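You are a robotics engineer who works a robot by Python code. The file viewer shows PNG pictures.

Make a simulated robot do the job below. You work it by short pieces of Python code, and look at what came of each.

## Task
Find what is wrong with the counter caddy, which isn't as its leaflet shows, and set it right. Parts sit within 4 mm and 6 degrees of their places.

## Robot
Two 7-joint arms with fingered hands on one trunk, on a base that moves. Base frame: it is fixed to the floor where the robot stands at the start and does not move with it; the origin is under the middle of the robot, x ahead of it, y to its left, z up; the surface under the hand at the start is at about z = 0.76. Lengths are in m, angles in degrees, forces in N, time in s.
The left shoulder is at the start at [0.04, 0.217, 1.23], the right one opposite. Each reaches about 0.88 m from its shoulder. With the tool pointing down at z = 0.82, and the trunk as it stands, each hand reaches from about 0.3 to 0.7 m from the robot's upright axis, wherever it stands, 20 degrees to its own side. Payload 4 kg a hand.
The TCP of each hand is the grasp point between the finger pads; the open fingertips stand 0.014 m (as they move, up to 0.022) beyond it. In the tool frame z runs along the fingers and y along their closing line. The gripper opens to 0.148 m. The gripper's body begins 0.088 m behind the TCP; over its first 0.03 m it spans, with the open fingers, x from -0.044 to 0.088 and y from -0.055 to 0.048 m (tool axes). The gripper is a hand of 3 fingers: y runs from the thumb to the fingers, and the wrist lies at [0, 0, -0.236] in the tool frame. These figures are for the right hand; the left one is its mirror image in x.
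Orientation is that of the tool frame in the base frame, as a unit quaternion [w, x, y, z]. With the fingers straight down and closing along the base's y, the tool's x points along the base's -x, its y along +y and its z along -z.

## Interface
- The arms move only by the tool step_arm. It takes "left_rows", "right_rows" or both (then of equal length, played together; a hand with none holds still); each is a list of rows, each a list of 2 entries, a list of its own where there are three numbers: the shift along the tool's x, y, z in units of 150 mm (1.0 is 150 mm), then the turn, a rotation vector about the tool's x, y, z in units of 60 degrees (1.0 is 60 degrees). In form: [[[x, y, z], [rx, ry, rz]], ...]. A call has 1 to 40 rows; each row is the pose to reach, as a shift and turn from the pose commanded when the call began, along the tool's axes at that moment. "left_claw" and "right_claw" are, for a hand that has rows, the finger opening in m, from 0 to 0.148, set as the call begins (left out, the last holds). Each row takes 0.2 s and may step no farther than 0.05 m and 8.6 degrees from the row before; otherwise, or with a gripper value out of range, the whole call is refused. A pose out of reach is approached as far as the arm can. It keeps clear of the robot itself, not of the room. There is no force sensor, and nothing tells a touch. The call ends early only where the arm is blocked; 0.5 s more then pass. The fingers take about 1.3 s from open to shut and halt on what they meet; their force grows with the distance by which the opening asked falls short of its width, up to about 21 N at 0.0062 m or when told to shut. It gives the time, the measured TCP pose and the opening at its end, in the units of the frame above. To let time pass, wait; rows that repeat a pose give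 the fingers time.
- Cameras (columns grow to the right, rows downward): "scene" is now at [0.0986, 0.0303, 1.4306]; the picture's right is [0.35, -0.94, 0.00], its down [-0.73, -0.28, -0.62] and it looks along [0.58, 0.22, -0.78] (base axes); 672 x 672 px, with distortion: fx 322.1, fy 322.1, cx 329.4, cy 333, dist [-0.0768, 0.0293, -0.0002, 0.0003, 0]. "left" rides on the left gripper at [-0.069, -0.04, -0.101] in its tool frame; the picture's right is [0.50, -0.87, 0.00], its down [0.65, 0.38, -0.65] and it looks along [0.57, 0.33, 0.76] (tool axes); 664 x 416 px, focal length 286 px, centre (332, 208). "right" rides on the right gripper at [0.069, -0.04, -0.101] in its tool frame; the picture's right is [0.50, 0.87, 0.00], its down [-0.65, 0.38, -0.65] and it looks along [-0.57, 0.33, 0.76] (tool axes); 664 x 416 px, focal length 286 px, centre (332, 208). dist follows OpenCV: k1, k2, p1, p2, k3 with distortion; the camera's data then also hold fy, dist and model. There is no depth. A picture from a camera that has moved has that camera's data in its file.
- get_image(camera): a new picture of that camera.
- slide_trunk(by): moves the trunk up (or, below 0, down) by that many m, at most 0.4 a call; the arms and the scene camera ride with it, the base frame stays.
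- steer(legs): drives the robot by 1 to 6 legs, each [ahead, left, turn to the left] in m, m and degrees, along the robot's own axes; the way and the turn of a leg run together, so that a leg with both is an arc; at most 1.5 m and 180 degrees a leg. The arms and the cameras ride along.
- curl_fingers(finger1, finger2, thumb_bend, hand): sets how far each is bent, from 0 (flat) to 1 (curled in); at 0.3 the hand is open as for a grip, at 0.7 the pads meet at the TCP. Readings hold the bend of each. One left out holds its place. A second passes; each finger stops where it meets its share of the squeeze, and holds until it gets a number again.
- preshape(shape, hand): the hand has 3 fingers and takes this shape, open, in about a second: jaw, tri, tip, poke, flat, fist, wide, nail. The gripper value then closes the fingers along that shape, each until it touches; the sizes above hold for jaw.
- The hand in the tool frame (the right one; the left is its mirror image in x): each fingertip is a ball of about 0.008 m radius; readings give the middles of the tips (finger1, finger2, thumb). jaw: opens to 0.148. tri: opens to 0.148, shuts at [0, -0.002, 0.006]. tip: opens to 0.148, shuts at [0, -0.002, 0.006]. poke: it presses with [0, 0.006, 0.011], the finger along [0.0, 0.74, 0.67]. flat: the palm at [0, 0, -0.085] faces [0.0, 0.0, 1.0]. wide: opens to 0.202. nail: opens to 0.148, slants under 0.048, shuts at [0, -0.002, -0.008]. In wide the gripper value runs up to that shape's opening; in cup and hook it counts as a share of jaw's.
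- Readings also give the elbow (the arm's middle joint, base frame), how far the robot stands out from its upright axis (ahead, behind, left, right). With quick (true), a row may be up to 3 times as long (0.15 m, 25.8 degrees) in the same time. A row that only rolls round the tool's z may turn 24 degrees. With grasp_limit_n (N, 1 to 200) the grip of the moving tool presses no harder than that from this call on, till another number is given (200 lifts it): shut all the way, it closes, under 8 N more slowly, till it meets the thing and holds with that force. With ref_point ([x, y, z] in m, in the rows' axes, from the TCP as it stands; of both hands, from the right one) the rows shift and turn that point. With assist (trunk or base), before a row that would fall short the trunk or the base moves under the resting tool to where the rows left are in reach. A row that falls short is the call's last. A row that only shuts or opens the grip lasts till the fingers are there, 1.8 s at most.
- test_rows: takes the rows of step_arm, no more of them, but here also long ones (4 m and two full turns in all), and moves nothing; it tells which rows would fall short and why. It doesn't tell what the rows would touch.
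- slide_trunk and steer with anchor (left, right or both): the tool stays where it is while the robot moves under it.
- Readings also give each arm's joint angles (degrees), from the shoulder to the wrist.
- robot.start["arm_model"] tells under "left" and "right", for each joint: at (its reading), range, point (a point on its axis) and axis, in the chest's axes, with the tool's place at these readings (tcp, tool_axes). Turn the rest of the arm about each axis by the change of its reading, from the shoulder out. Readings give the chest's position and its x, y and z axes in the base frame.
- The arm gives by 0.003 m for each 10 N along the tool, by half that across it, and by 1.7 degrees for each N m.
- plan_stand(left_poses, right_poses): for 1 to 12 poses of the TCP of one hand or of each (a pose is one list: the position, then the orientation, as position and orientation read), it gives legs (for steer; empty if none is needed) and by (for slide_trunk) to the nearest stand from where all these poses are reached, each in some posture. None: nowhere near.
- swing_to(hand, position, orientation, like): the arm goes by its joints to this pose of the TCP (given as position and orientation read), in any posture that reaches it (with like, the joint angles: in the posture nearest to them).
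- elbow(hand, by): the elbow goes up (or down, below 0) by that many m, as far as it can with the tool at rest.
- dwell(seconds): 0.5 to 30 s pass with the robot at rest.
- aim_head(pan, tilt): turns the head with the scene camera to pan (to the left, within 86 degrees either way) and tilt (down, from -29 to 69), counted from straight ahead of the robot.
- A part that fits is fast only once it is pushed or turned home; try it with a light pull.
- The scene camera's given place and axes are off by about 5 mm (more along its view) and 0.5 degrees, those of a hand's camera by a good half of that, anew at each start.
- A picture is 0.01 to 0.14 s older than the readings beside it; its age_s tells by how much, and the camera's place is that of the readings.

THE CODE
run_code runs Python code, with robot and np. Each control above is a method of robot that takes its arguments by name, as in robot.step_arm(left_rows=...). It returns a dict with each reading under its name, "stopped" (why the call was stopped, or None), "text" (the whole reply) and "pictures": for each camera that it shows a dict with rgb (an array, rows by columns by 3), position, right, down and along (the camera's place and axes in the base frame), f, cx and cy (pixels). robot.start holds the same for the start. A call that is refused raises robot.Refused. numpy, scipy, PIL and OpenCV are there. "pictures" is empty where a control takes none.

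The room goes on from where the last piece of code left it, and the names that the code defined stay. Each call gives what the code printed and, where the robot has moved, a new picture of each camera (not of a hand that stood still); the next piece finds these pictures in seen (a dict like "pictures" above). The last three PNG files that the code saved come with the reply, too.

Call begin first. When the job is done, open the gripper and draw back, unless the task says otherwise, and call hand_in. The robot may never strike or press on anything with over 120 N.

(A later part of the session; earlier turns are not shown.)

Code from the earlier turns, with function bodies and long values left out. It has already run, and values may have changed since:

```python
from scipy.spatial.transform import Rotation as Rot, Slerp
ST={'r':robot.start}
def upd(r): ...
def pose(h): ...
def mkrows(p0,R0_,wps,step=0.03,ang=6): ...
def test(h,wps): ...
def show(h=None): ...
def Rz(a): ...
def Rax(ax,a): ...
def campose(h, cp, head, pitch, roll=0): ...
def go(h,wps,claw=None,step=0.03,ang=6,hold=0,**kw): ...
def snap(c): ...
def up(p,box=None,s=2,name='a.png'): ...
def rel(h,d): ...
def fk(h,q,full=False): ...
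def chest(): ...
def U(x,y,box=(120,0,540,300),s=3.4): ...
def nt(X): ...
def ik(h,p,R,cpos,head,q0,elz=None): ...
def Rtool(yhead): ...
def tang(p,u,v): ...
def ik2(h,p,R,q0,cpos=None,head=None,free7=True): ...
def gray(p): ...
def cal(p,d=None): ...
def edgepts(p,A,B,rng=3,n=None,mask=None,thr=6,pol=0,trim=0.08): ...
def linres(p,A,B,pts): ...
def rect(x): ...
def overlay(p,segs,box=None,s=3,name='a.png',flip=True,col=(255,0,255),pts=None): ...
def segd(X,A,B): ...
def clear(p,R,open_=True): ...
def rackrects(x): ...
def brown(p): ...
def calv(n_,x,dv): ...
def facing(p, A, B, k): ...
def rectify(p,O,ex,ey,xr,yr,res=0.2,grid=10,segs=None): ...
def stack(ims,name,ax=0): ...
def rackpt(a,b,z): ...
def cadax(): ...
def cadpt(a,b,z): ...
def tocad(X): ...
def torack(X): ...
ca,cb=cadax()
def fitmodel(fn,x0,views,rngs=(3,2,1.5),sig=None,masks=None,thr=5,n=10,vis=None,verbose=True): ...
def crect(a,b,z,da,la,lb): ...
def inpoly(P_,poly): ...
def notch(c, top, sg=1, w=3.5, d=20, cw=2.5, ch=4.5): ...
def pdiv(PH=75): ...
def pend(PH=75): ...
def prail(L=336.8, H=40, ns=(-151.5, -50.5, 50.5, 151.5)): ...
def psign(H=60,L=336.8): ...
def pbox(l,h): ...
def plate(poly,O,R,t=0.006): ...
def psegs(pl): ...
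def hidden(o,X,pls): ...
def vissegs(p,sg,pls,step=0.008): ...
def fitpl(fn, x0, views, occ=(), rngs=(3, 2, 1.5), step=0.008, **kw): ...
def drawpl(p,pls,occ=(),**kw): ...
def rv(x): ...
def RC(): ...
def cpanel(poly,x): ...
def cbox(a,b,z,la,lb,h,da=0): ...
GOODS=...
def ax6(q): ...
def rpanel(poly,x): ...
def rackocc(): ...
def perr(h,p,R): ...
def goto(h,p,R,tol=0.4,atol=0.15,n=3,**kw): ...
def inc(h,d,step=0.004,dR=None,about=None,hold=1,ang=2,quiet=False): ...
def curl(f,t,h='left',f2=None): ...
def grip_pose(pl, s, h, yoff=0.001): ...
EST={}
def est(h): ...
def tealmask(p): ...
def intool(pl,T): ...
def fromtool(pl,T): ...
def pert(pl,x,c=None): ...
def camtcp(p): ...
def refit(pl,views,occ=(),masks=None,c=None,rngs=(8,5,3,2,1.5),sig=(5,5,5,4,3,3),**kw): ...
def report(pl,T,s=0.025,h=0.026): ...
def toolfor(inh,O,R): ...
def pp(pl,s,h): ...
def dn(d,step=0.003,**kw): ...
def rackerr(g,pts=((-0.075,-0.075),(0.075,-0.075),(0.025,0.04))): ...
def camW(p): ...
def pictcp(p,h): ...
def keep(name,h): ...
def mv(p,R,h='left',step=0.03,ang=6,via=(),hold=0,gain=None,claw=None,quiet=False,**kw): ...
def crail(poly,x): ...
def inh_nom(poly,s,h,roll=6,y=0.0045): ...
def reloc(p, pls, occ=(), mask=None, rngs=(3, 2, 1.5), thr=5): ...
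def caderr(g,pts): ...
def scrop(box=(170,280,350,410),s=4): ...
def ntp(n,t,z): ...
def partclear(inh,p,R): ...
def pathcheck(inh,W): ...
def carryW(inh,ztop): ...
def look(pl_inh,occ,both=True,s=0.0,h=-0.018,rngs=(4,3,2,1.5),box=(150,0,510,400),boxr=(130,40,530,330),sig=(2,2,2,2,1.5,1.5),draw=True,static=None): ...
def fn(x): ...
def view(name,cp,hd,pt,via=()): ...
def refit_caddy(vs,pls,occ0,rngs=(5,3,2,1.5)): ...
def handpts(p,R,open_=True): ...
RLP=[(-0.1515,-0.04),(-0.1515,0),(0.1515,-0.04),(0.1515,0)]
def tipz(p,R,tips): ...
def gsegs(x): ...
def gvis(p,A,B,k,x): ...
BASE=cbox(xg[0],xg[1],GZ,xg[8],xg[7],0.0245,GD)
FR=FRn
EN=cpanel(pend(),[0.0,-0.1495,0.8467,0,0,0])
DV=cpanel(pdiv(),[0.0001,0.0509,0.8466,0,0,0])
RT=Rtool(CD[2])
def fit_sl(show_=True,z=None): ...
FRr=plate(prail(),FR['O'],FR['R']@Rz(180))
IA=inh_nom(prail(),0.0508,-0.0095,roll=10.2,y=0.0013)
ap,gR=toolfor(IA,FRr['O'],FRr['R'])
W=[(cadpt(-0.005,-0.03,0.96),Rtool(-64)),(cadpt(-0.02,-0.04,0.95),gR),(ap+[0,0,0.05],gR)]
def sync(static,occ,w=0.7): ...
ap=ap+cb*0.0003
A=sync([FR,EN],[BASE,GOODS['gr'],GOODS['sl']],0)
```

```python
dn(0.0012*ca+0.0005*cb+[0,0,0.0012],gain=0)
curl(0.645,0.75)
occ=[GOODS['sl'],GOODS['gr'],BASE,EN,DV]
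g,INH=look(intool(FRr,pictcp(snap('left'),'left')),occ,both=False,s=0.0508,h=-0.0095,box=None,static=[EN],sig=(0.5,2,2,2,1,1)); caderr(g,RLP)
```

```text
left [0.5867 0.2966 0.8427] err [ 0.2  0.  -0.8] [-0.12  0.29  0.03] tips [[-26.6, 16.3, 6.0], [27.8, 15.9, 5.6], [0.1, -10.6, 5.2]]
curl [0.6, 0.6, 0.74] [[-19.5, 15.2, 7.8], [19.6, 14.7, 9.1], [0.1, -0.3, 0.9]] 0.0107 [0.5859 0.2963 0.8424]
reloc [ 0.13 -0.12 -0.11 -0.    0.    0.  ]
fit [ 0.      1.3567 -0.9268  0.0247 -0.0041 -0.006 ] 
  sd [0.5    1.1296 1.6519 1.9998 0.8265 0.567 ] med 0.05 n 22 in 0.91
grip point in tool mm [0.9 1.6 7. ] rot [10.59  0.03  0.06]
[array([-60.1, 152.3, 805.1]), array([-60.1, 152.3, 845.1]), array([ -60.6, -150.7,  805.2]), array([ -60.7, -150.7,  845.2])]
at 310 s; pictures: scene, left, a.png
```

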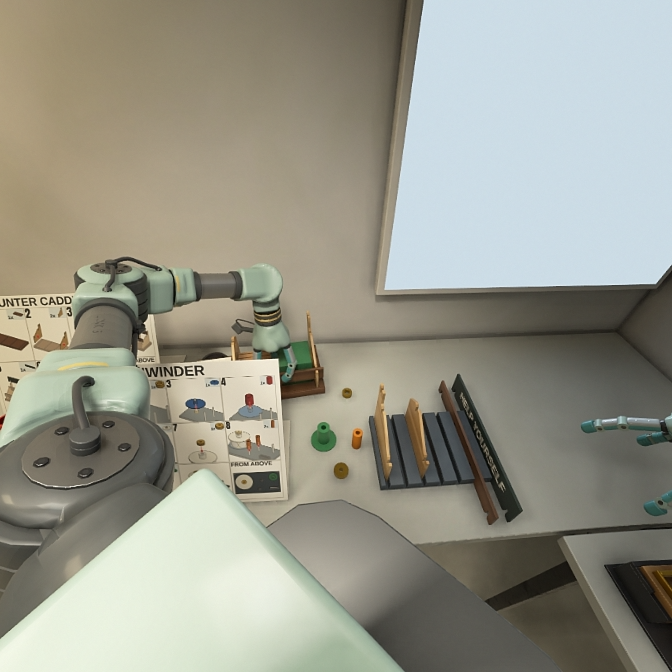

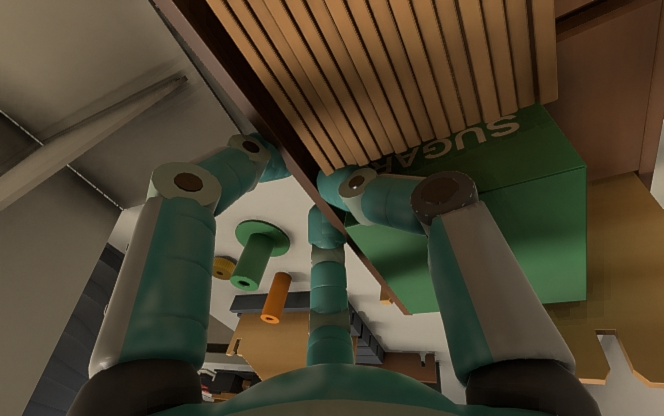

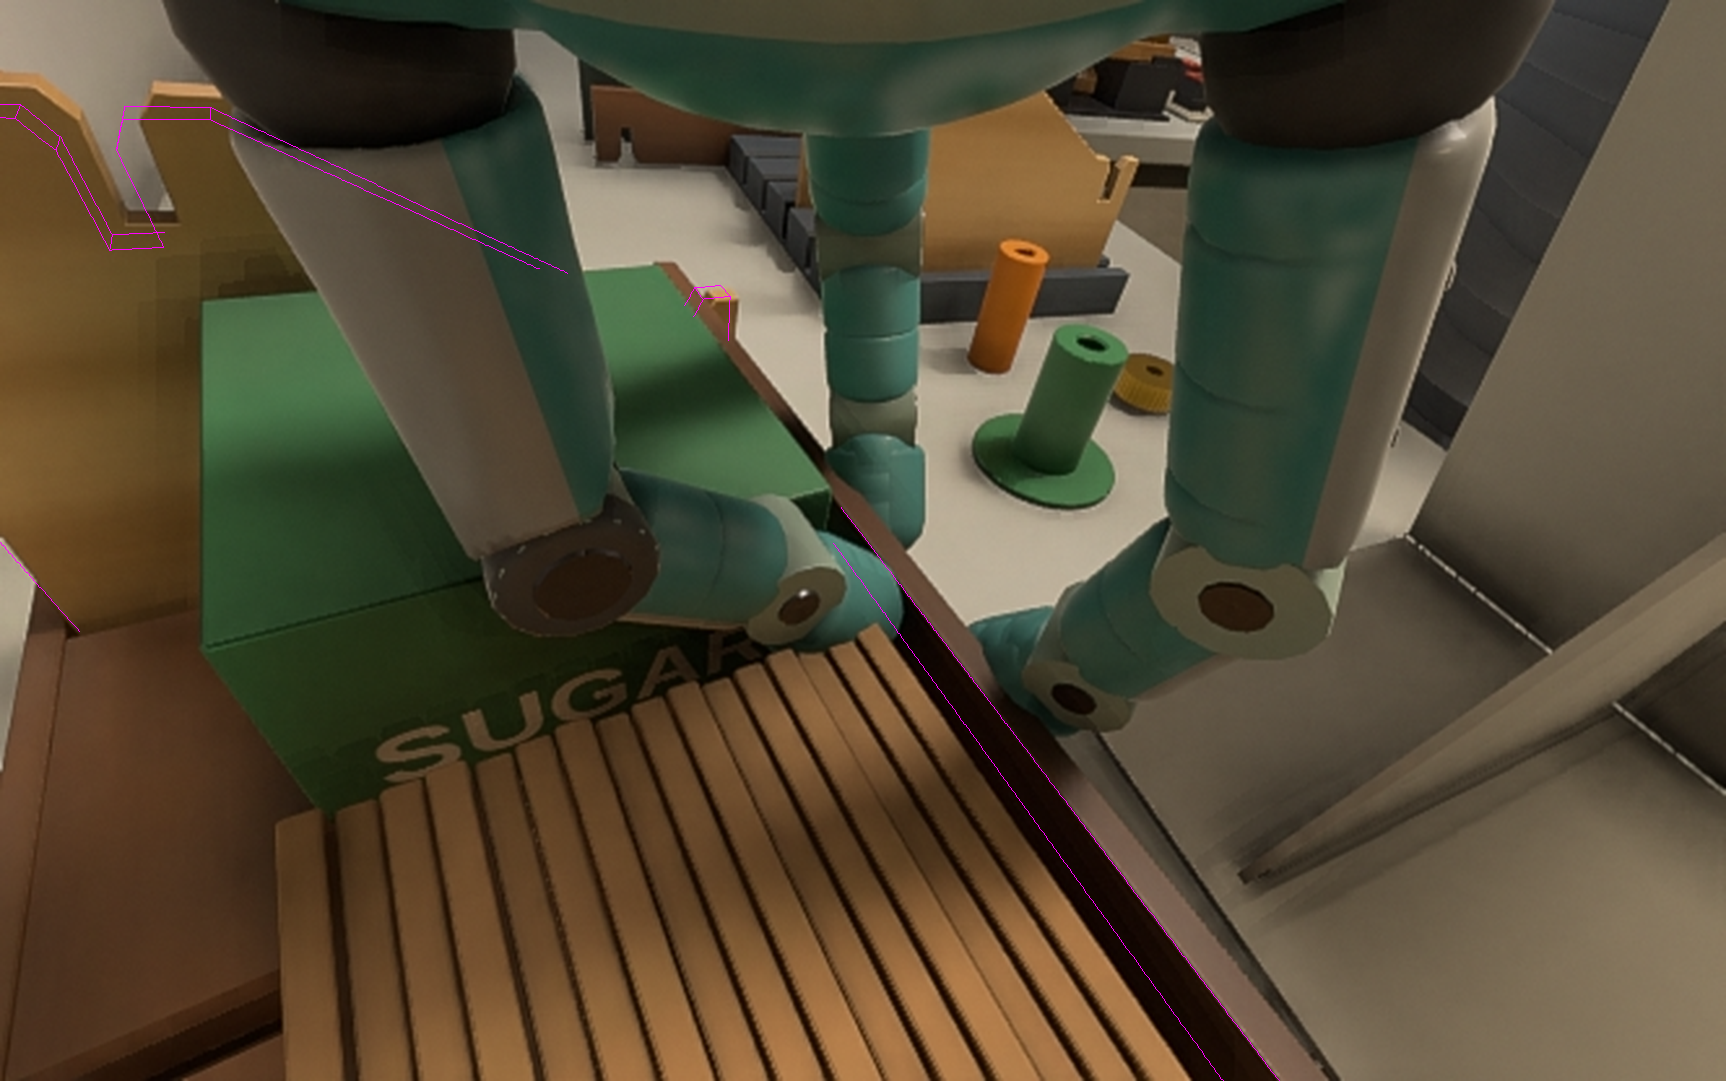

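```python
curl(0.58,0.68)
A=cal(keep('cur','left'))
drawpl(A,[GOODS['sl'],GOODS['gr'],FR,EN],[BASE],s=2,name='a.png');
```

```text
curl [0.57, 0.57, 0.67] [[-25.6, 18.2, 7.7], [23.8, 17.2, 9.8], [0.7, -10.9, 4.8]] 0.0226 [0.586  0.2962 0.8427]
at 312 s; pictures: scene, left, a.png
```

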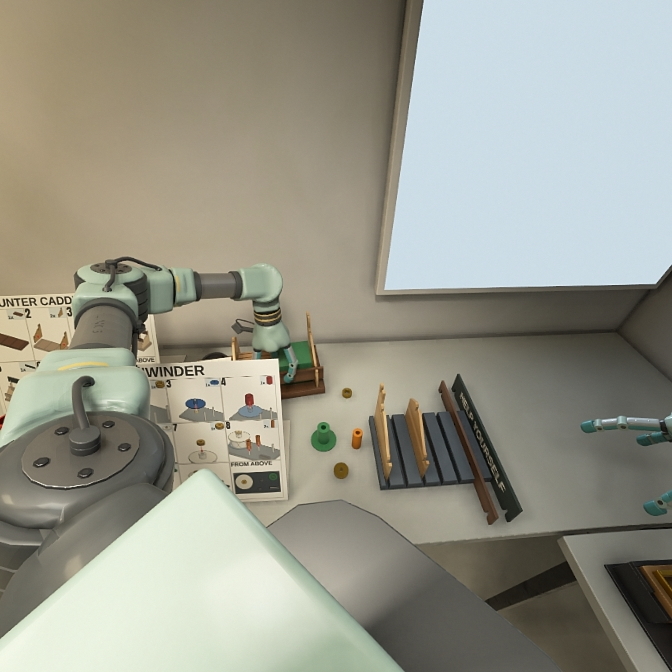

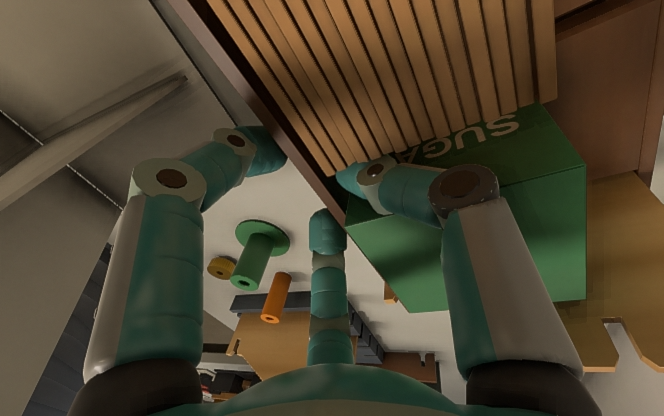

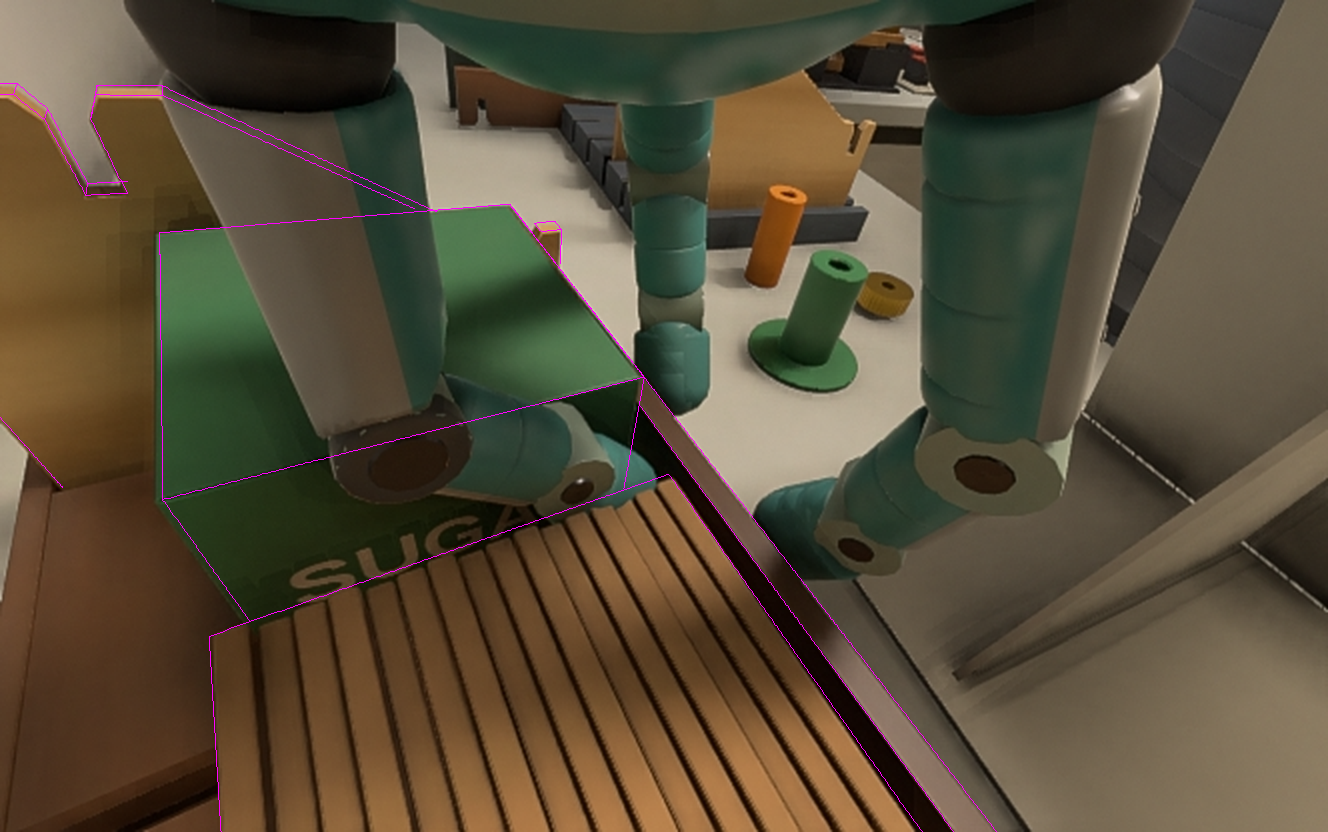

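```python
curl(0.58,0.645)
IG=inh_nom(prail(),0.0503,-0.0115,roll=-2,y=-0.004); gp,gR=toolfor(IG,FRr['O'],FRr['R']); print(tocad(gp),clear(gp,gR,False))
mv(gp,gR,step=0.002,ang=1.5,gain=0.3)
mv(gp,gR,claw=0.02,hold=2,gain=0)
A=sync([FR,EN],[BASE,GOODS['gr'],GOODS['sl']],0.5)
drawpl(A,[GOODS['sl'],GOODS['gr'],FR,EN],[BASE],s=2,name='a.png');
```

```text
curl [0.57, 0.57, 0.64] [[-28.2, 15.8, 6.0], [28.0, 16.1, 6.4], [0.1, -19.0, 6.1]] 0.0299 [0.586  0.2962 0.8428]
[-0.0661 -0.0493  0.8406] {'leaf': 0.066, 'wall': 0.139, 'zmin': 0.825}
left [0.58   0.2922 0.8407] err [ 0.5 -0.7  0.1] [0.03 0.2  0.29] tips [[-28.2, 15.8, 6.0], [28.0, 16.1, 6.4], [0.1, -19.0, 6.1]]
left [0.5803 0.2925 0.8403] err [ 0.7 -0.4 -0.2] [0.06 0.08 0.28] tips [[-9.1, 6.9, 0.7], [6.4, 6.0, 0.5], [0.5, -9.8, 3.5]]
reloc [ 1.06  0.33 -0.1  -0.01 -0.01 -0.02]
true-est [ 1.57 -1.4  -0.54] [0.07 0.05 0.26]
at 316 s; pictures: scene, left, a.png
```

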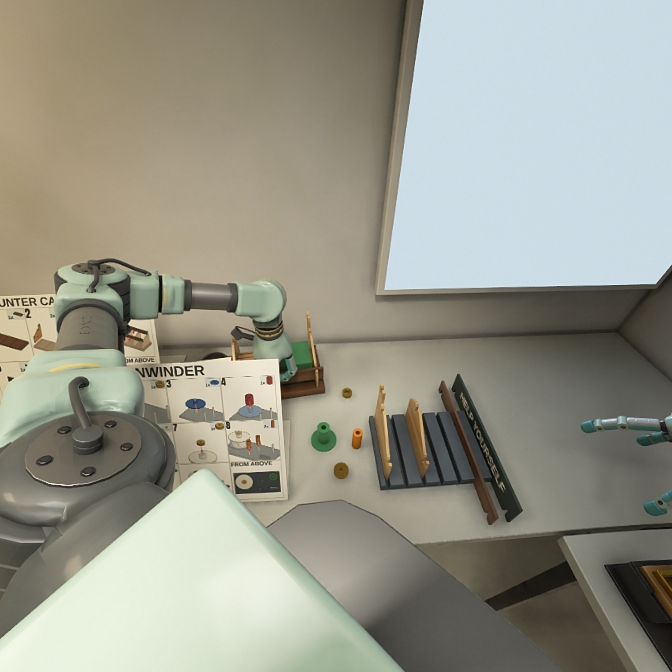

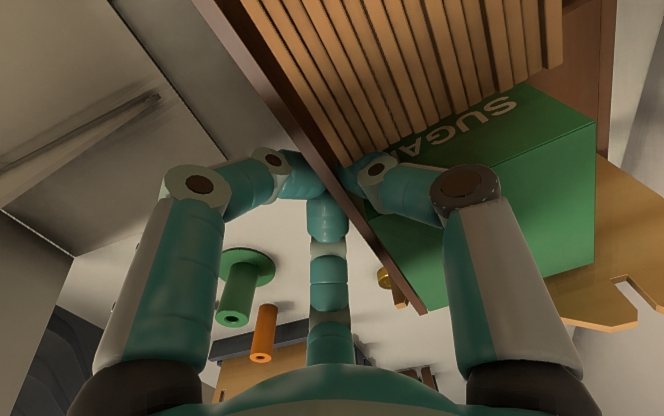

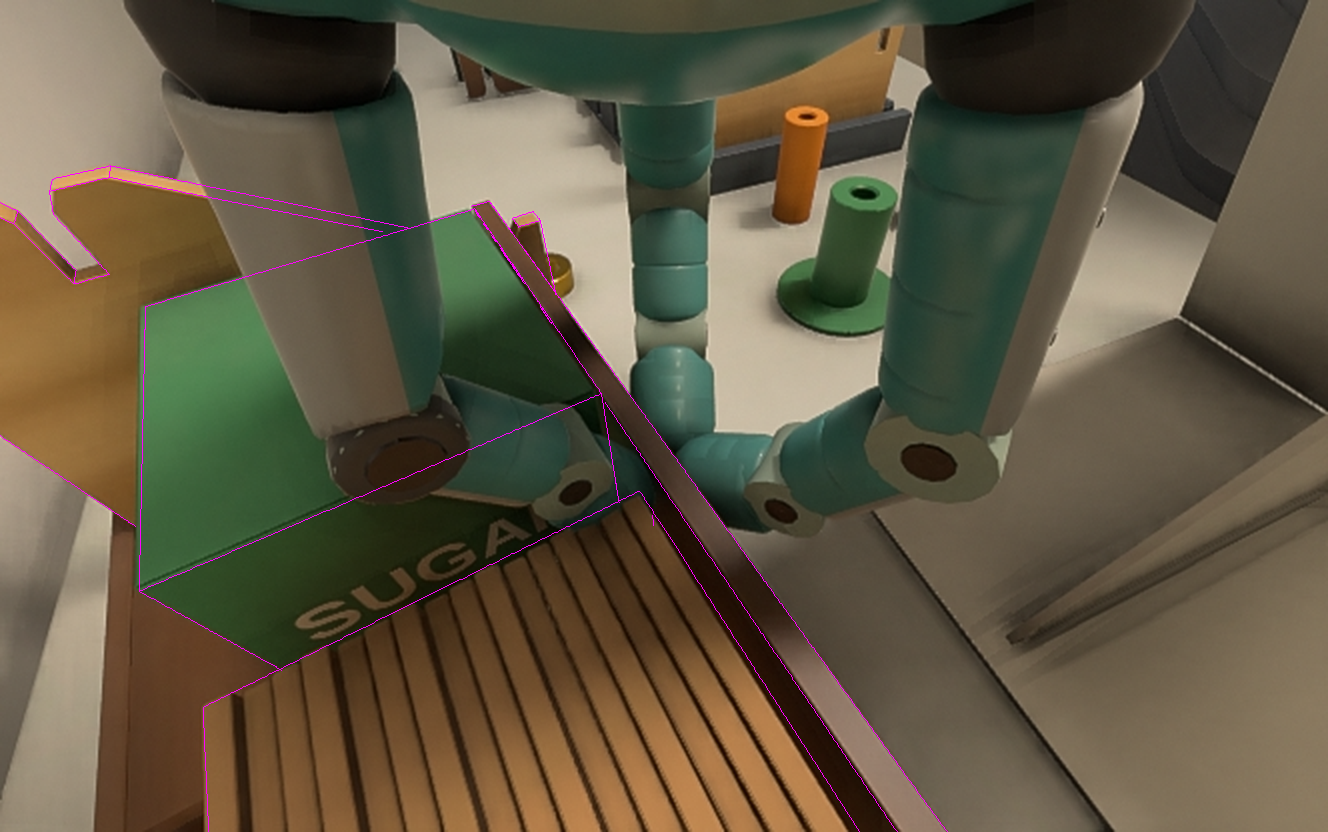

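```python
print(ST['r']['left_grip_width'],ST['r']['left_bend'],ST['r']['left_shape'])
r=upd(robot.dwell(seconds=1.5)); print(r['left_grip_width'],r['left_bend'],r['left_fingertips'],r['left_position'])
```

```text
0.0176 [0.71, 0.71, 0.67] jaw
0.0205 [0.65, 0.65, 0.65] [[-0.0162, 0.0091, 0.0064], [0.0155, 0.0092, 0.0068], [0.0001, -0.018, 0.0053]] [0.5795, 0.2922, 0.8386]
at 318 s; pictures: scene, left
```

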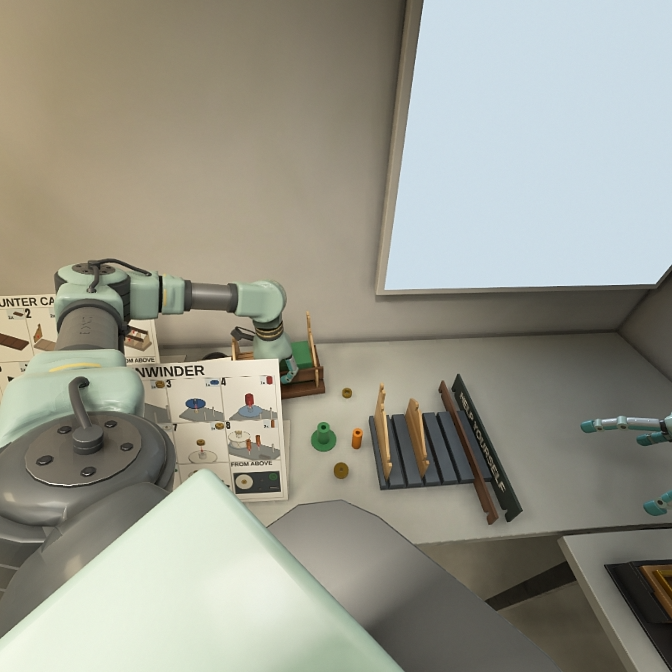

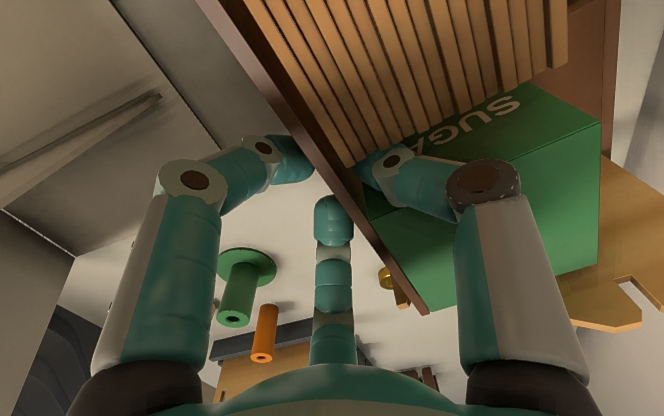

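```python
A=sync([FR,EN],[BASE,GOODS['gr'],GOODS['sl']],0.6)
mv(gp,gR,step=0.002,gain=0)
mv(gp,gR,claw=0.0,hold=3,gain=0)
g,INH=look(intool(FRr,pictcp(snap('left'),'left')),occ,both=False,s=0.0503,h=-0.0115,draw=False,static=[EN],sig=(1,2,2,2,1,1)); caderr(g,RLP)
ims=[scrop()]
dn([0,0,0.007],step=0.0015,gain=0); ims.append(scrop()); stack(ims,'b.png',1)
g,INH=look(INH,occ,both=False,s=0.0503,h=-0.0115,draw=False,sig=(1,2,2,2,2,1)); caderr(g,RLP)
drawpl(ST['A'],[g,GOODS['sl'],GOODS['gr'],EN],[BASE],s=2,name='a.png');
```

```text
reloc [ 0.44 -0.81  0.65 -0.03 -0.03 -0.07]
true-est [-0.27 -0.49 -0.5 ] [0.12 0.23 0.11]
left [0.5786 0.2932 0.8399] err [-1.   0.3 -0.6] [ 0.14 -0.04 -0.35] tips [[-16.2, 9.1, 6.4], [15.5, 9.2, 6.8], [0.1, -18.0, 5.3]]
left [0.5787 0.2936 0.8395] err [-0.9  0.7 -1. ] [ 0.17 -0.04 -0.38] tips [[-3.9, 4.1, 5.0], [5.9, 4.6, 4.0], [-0.6, -10.6, 5.0]]
reloc [ 0.76  0.47  0.98 -0.02 -0.01  0.03]
fit [-0.0074 -1.548  -2.7098  1.7423 -1.9267  0.6024] 
  sd [0.9659 0.4265 0.7773 1.5816 0.456  0.1407] med 0.19 n 79 in 0.8
grip point in tool mm [ 1.4 -3.5  7.2] rot [-0.36  2.04 -1.02]
[array([-63.3, 151.4, 797.8]), array([-64.5, 152.7, 837.8]), array([ -60.6, -151.5,  808.2]), array([ -61.8, -150.1,  848.1])]
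left [0.5783 0.2947 0.8472] err [-1.3  1.8 -0.4] [ 0.06 -0.09 -0.33] tips [[-3.9, 4.1, 5.0], [5.9, 4.6, 4.0], [-0.6, -10.6, 5.0]]
fit [ 0.8307 -0.3181 -0.8922  0.5355 -1.5928 -0.0684] 
  sd [0.8436 0.2778 0.6721 0.8689 0.274  0.0992] med 0.12 n 81 in 0.95
grip point in tool mm [ 2.4 -3.3  8. ] rot [ 0.19  3.62 -0.97]
[array([-63.1, 149.9, 798.1]), array([-64.7, 152.4, 838. ]), array([ -61. , -152.5,  817.3]), array([ -62.6, -149.9,  857.2])]
at 321 s; pictures: scene, left, b.png, a.png
```

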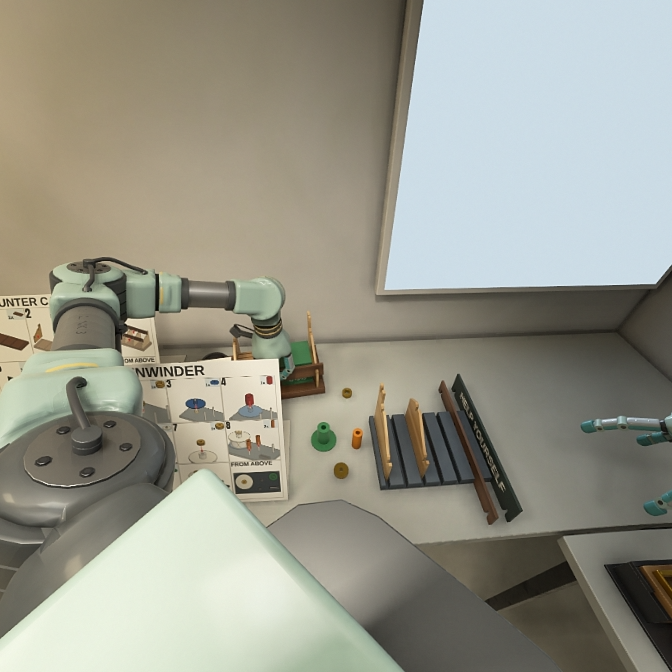

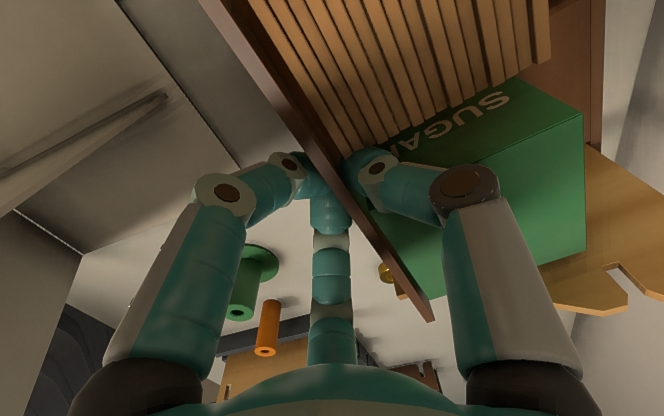

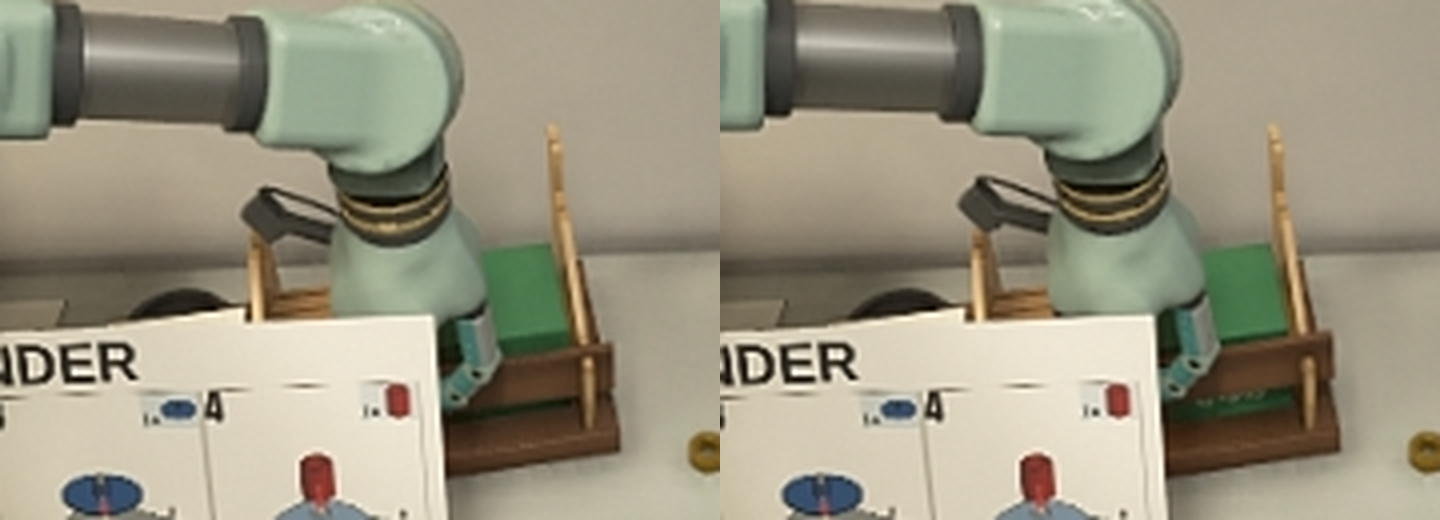

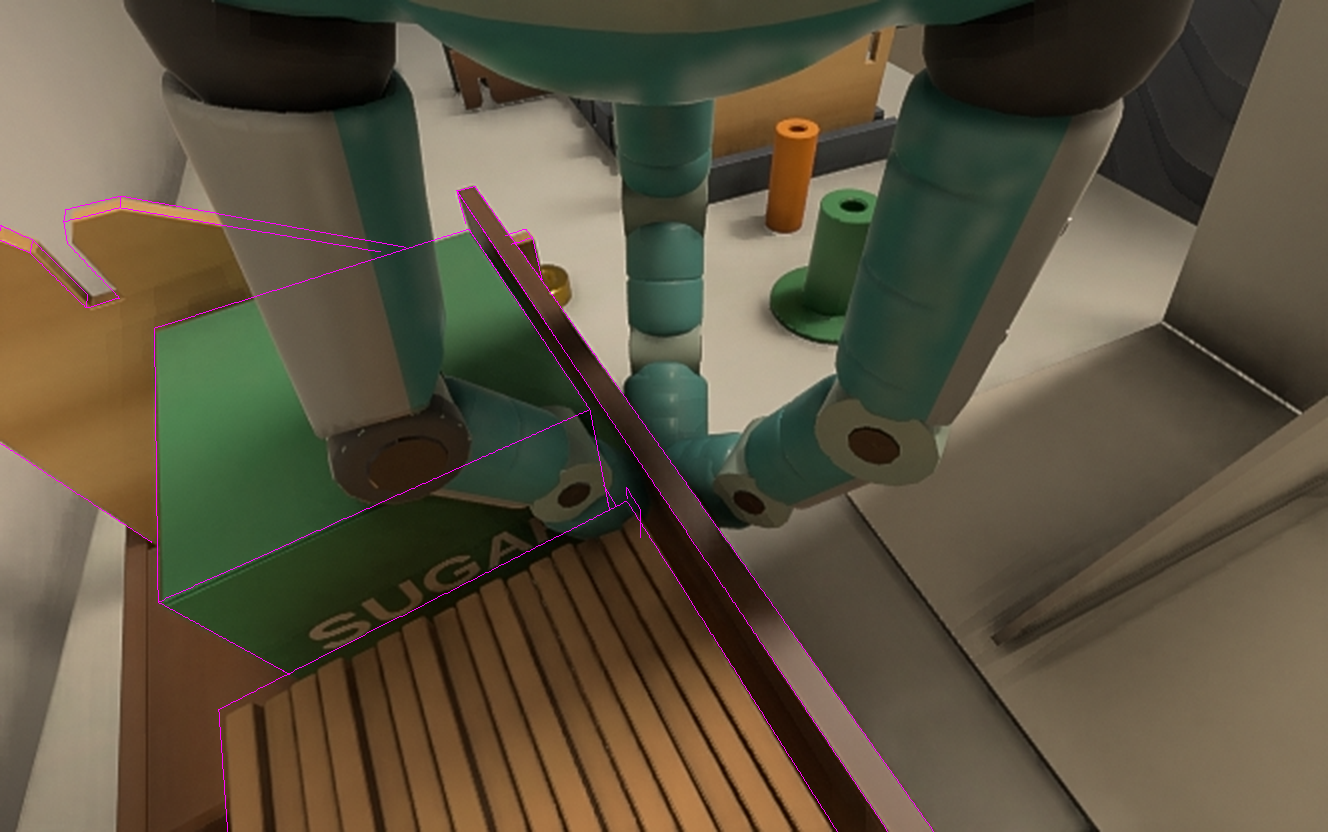

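```python
def rot(dR,d=(0,0,0),about=None,ang=0.7,step=0.002,**kw):
    p,R=est('left'); c=p+R@[0,0,0.006] if about is None else np.array(about)
    return mv(c+dR@(p-c)+np.array(d),dR@R,step=step,ang=ang,hold=1,**kw)
FP=[(-0.0505,0),(0.0503,0),(0.1505,0)]
for i in range(2):
    rot(Rax(ca,2),-cb*(0.0012 if i==0 else 0),gain=0)
    g,INH=look(INH,occ,both=False,s=0.0503,h=-0.0115,draw=False,sig=(1,2,2,2,2,1)); caderr(g,FP)
drawpl(ST['A'],[g,GOODS['sl'],GOODS['gr'],EN],[BASE],s=2,name='a.png');
```

```text
left [0.5791 0.2918 0.8469] err [-1.   0.2 -0.6] [ 0.05 -0.3  -0.38] tips [[-3.9, 4.1, 5.0], [5.9, 4.6, 4.0], [-0.6, -10.6, 5.0]]
fit [ 1.2359 -1.0352 -2.1909 -3.9386 -2.5946  0.2105] 
  sd [0.7486 0.2127 0.6201 0.1307 0.3359 0.1048] med 0.13 n 105 in 0.94
grip point in tool mm [ 4.2 -1.7 10.1] rot [-3.73  6.25 -1.05]
[array([-66. ,  46.1, 840.2]), array([-65.1, -54.4, 847.8]), array([ -64.1, -154.3,  855.4])]
left [0.5796 0.2927 0.8469] err [-0.7  1.3 -0.7] [-0.07  0.01 -0.31] tips [[-3.9, 4.1, 5.0], [5.9, 4.6, 4.0], [-0.6, -10.6, 5.0]]
fit [ 0.7428 -0.1862 -0.7247 -0.5119 -1.872   0.0416] 
  sd [0.8503 0.181  0.6735 0.1342 0.3792 0.102 ] med 0.1 n 101 in 0.95
grip point in tool mm [ 5.3 -1.4 10.6] rot [-4.23  8.13 -1.13]
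[array([-65.7,  46.6, 839.7]), array([-64.4, -53.9, 847. ]), array([ -63.1, -153.8,  854.3])]
at 323 s; pictures: scene, left, a.png
```

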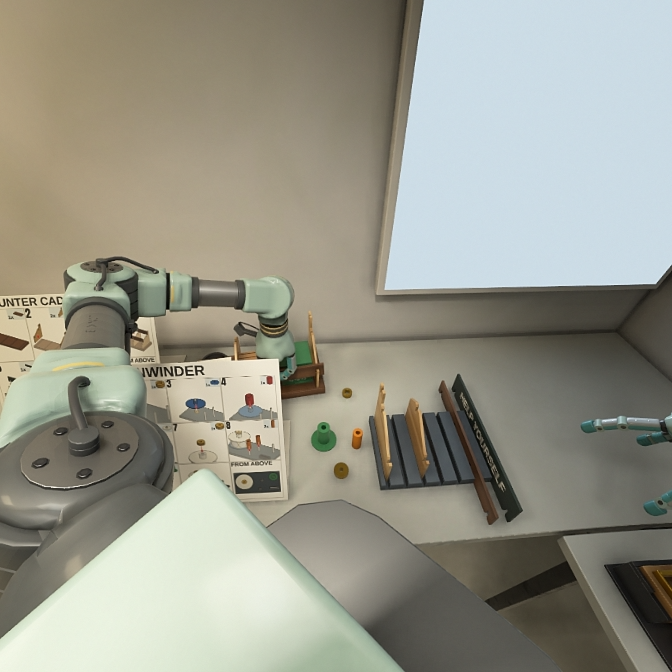

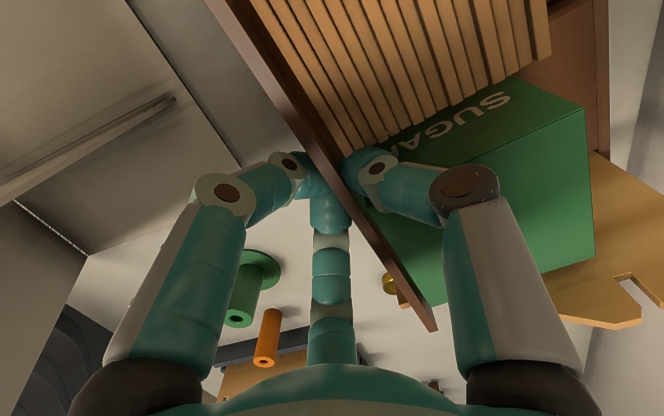

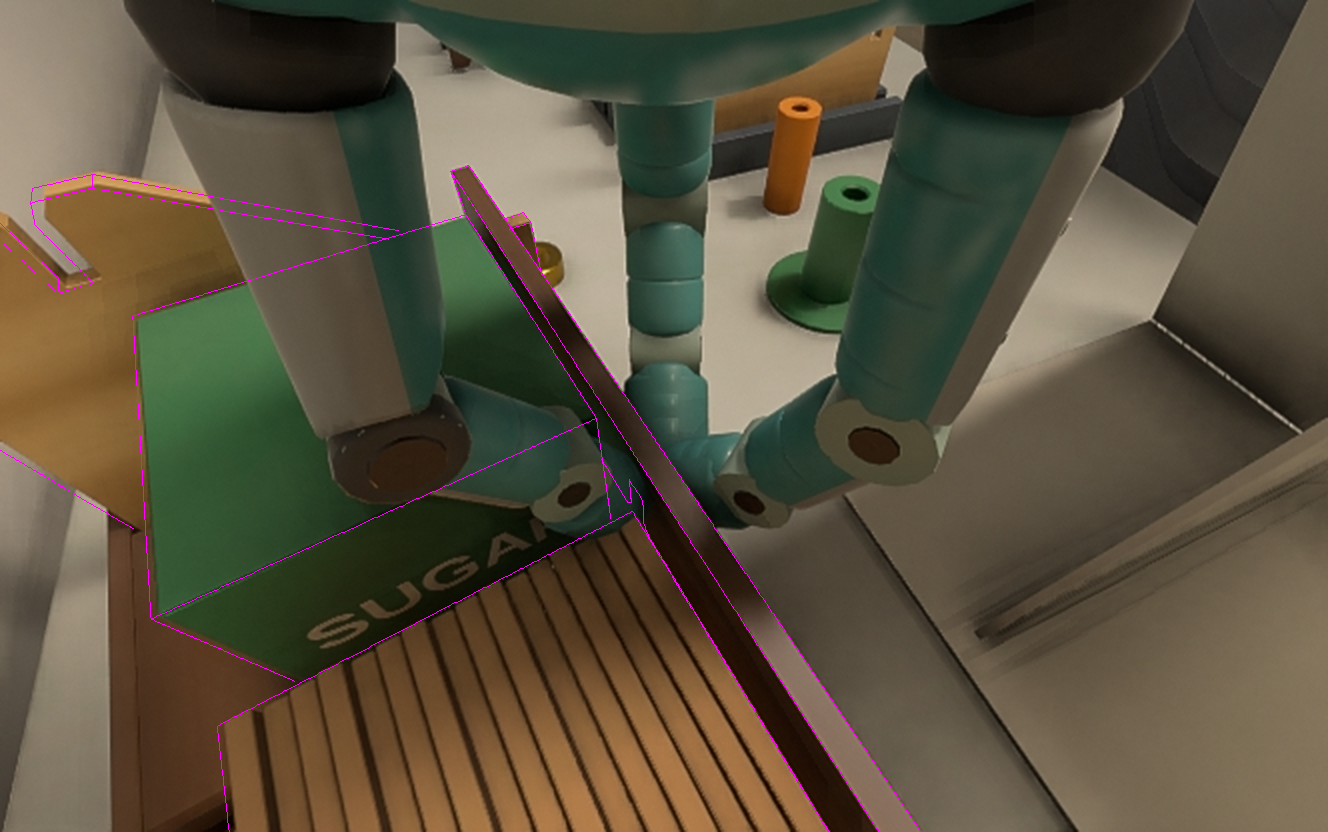

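```python
mv(gp+[0,0,0.0005]-0.0005*cb,gR,step=0.0015,ang=0.7,hold=1,gain=0)
mv(*est('left'),claw=0.02,hold=4,gain=0); upd(robot.dwell(seconds=0.5))
dn([0,0,0.035],step=0.004); dn([0,0,0.04]+0.03*ca,step=0.01)
A=cal(keep('cur','left'))
drawpl(A,[FR,GOODS['sl'],GOODS['gr'],EN],[BASE],s=2,name='a.png');
```

```text
left [0.5795 0.2937 0.8414] err [-0.3  1.3  0.3] [-0.05  0.02 -0.56] tips [[-3.9, 4.1, 5.0], [5.9, 4.6, 4.0], [-0.6, -10.6, 5.0]]
left [0.5797 0.2945 0.8407] err [-0.1  2.1 -0.4] [-0.03  0.08 -0.49] tips [[-14.9, 9.6, 6.3], [15.7, 9.3, 5.8], [0.5, -18.8, 6.0]]
left [0.58   0.2931 0.8757] err [ 0.2  0.7 -0.3] [-0.07 -0.03 -0.42] tips [[-14.9, 9.6, 6.3], [15.7, 9.3, 5.8], [0.3, -18.5, 5.3]]
left [0.6053 0.3064 0.9153] err [-1.6  0.5 -0.6] [-0.01  0.03 -0.21] tips [[-14.9, 9.6, 6.3], [15.7, 9.3, 5.8], [0.3, -18.5, 5.3]]
at 332 s; pictures: scene, left, a.png
```

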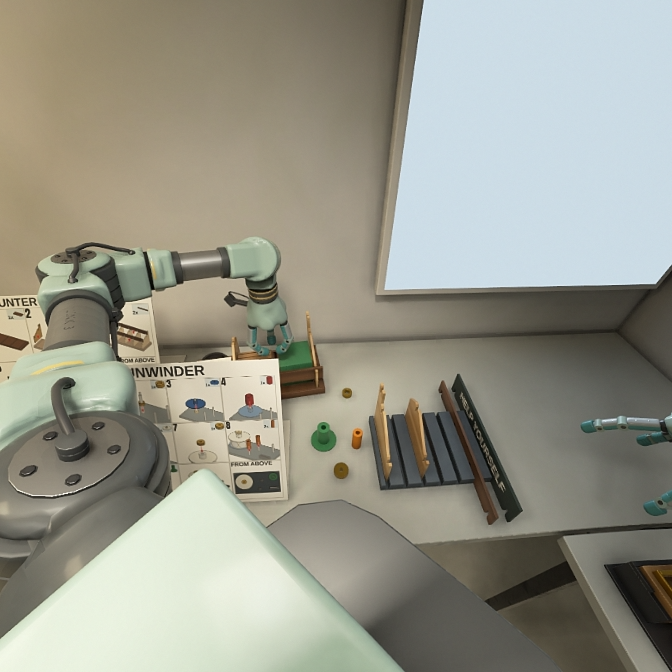

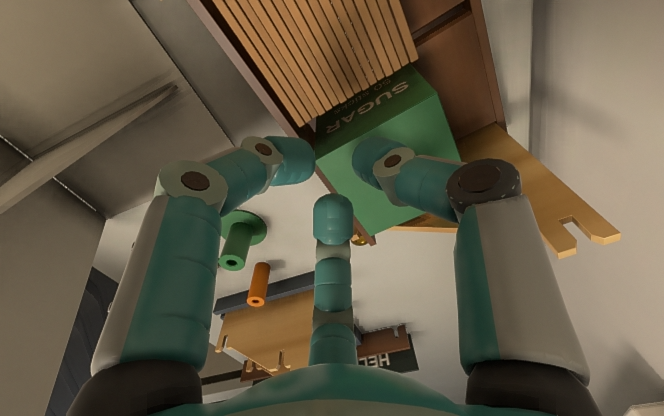

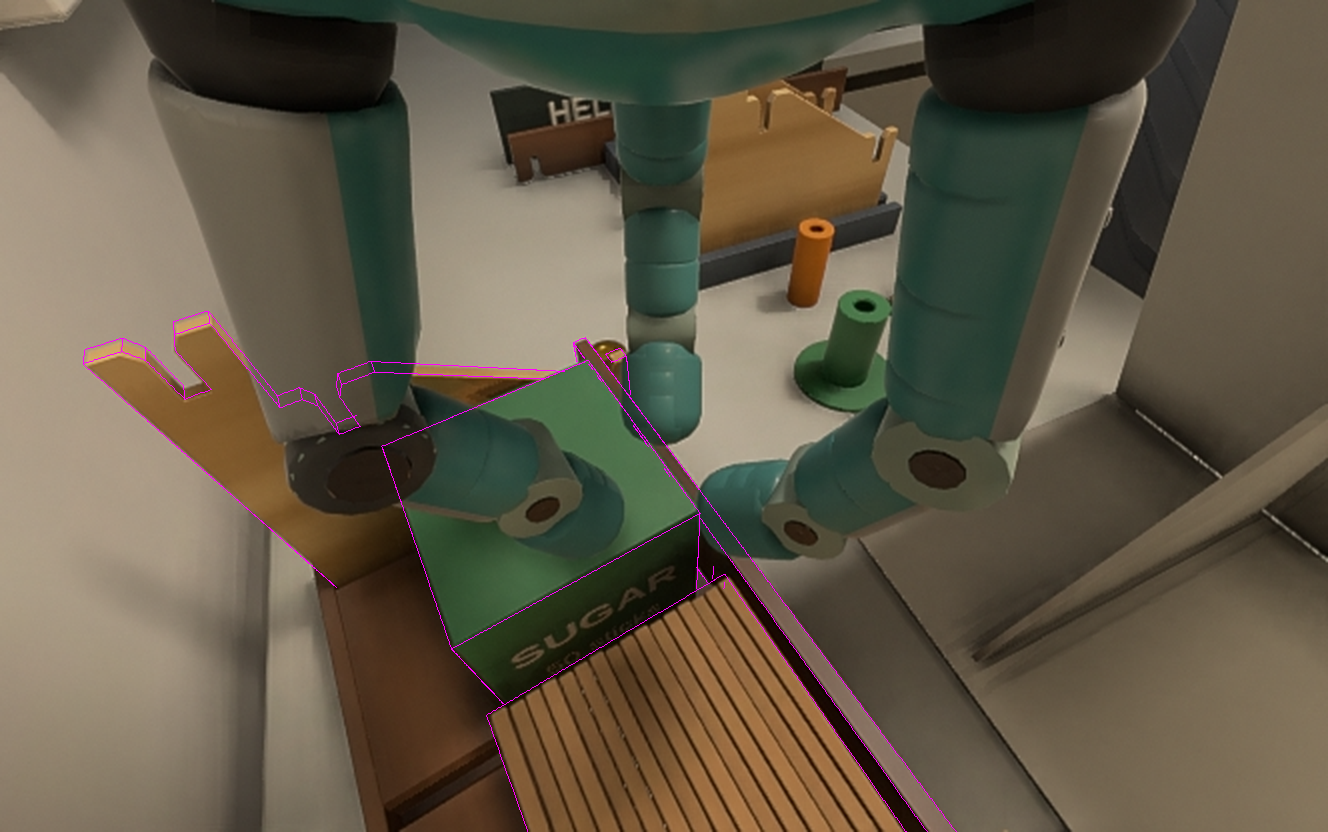

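```python
def thumb(t):
    r=upd(robot.curl_fingers(thumb_bend=t,hand='left')); print('thumb',r['left_bend'],np.round(np.array(r['left_fingertips'])*1000,1).tolist())
def fingers(f):
    r=upd(robot.curl_fingers(finger1=f,finger2=f,hand='left')); print('fingers',r['left_bend'],np.round(np.array(r['left_fingertips'])*1000,1).tolist())
curl(0.60,0.66)
IA=inh_nom(prail(),0.0508,-0.0105,roll=5,y=-0.002); ap,gR=toolfor(IA,FRr['O'],FRr['R']); print(tocad(ap))
mv(ap+[0,0,0.04],gR,step=0.008); mv(ap+[0,0,0.026],gR,step=0.004,gain=0.2); sync([GOODS['gr'],FR,EN],[BASE,GOODS['sl']],0.7)
mv(ap+[0,0,0.014],gR,step=0.003,gain=0); sync([GOODS['gr'],FR,EN],[BASE,GOODS['sl']],0.5)
mv(ap,gR,step=0.002,gain=0); A=sync([FR,EN],[BASE,GOODS['gr'],GOODS['sl']],0)
drawpl(A,[FR,GOODS['sl'],GOODS['gr'],EN],[BASE],s=2,name='a.png');
```

```text
curl [0.6, 0.6, 0.66] [[-22.5, 13.6, 6.2], [23.4, 12.9, 5.9], [0.3, -14.8, 5.5]] 0.0221 [0.6057 0.3064 0.9151]
[-0.0634 -0.0498  0.8419]
left [0.582  0.2953 0.8815] err [-0.2  1.6 -0.3] [ 0.14 -0.11  0.4 ] tips [[-22.5, 13.6, 6.2], [23.4, 12.9, 5.9], [0.3, -14.8, 5.5]]
left [0.5824 0.2942 0.8684] err [0.1 0.6 0.6] [ 0.07  0.16 -0.11] tips [[-22.5, 13.6, 6.2], [23.4, 12.9, 5.9], [0.3, -14.8, 5.5]]
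reloc [ 0.12 -1.16  0.36 -0.04 -0.03 -0.06]
true-est [-0.07 -0.77  1.06] [ 0.04  0.07 -0.14]
left [0.5822 0.293  0.8546] err [-0.  -0.7 -1.2] [ 0.12  0.12 -0.13] tips [[-22.5, 13.6, 6.2], [23.4, 12.9, 5.9], [0.3, -14.8, 5.5]]
reloc [ 0.11 -0.14  0.72 -0.03 -0.02 -0.05]
true-est [ 0.38 -1.37 -0.67] [ 0.13  0.05 -0.18]
left [0.5821 0.2945 0.8424] err [-0.2  0.8  0.5] [ 0.18  0.1  -0.15] tips [[-22.5, 13.6, 6.2], [23.4, 12.9, 5.9], [0.3, -14.8, 5.5]]
reloc [-0.04 -0.48 -0.52 -0.02  0.01 -0.05]
true-est [-0.32  0.38  0.5 ] [ 0.19  0.03 -0.2 ]
at 339 s; pictures: scene, left, a.png
```

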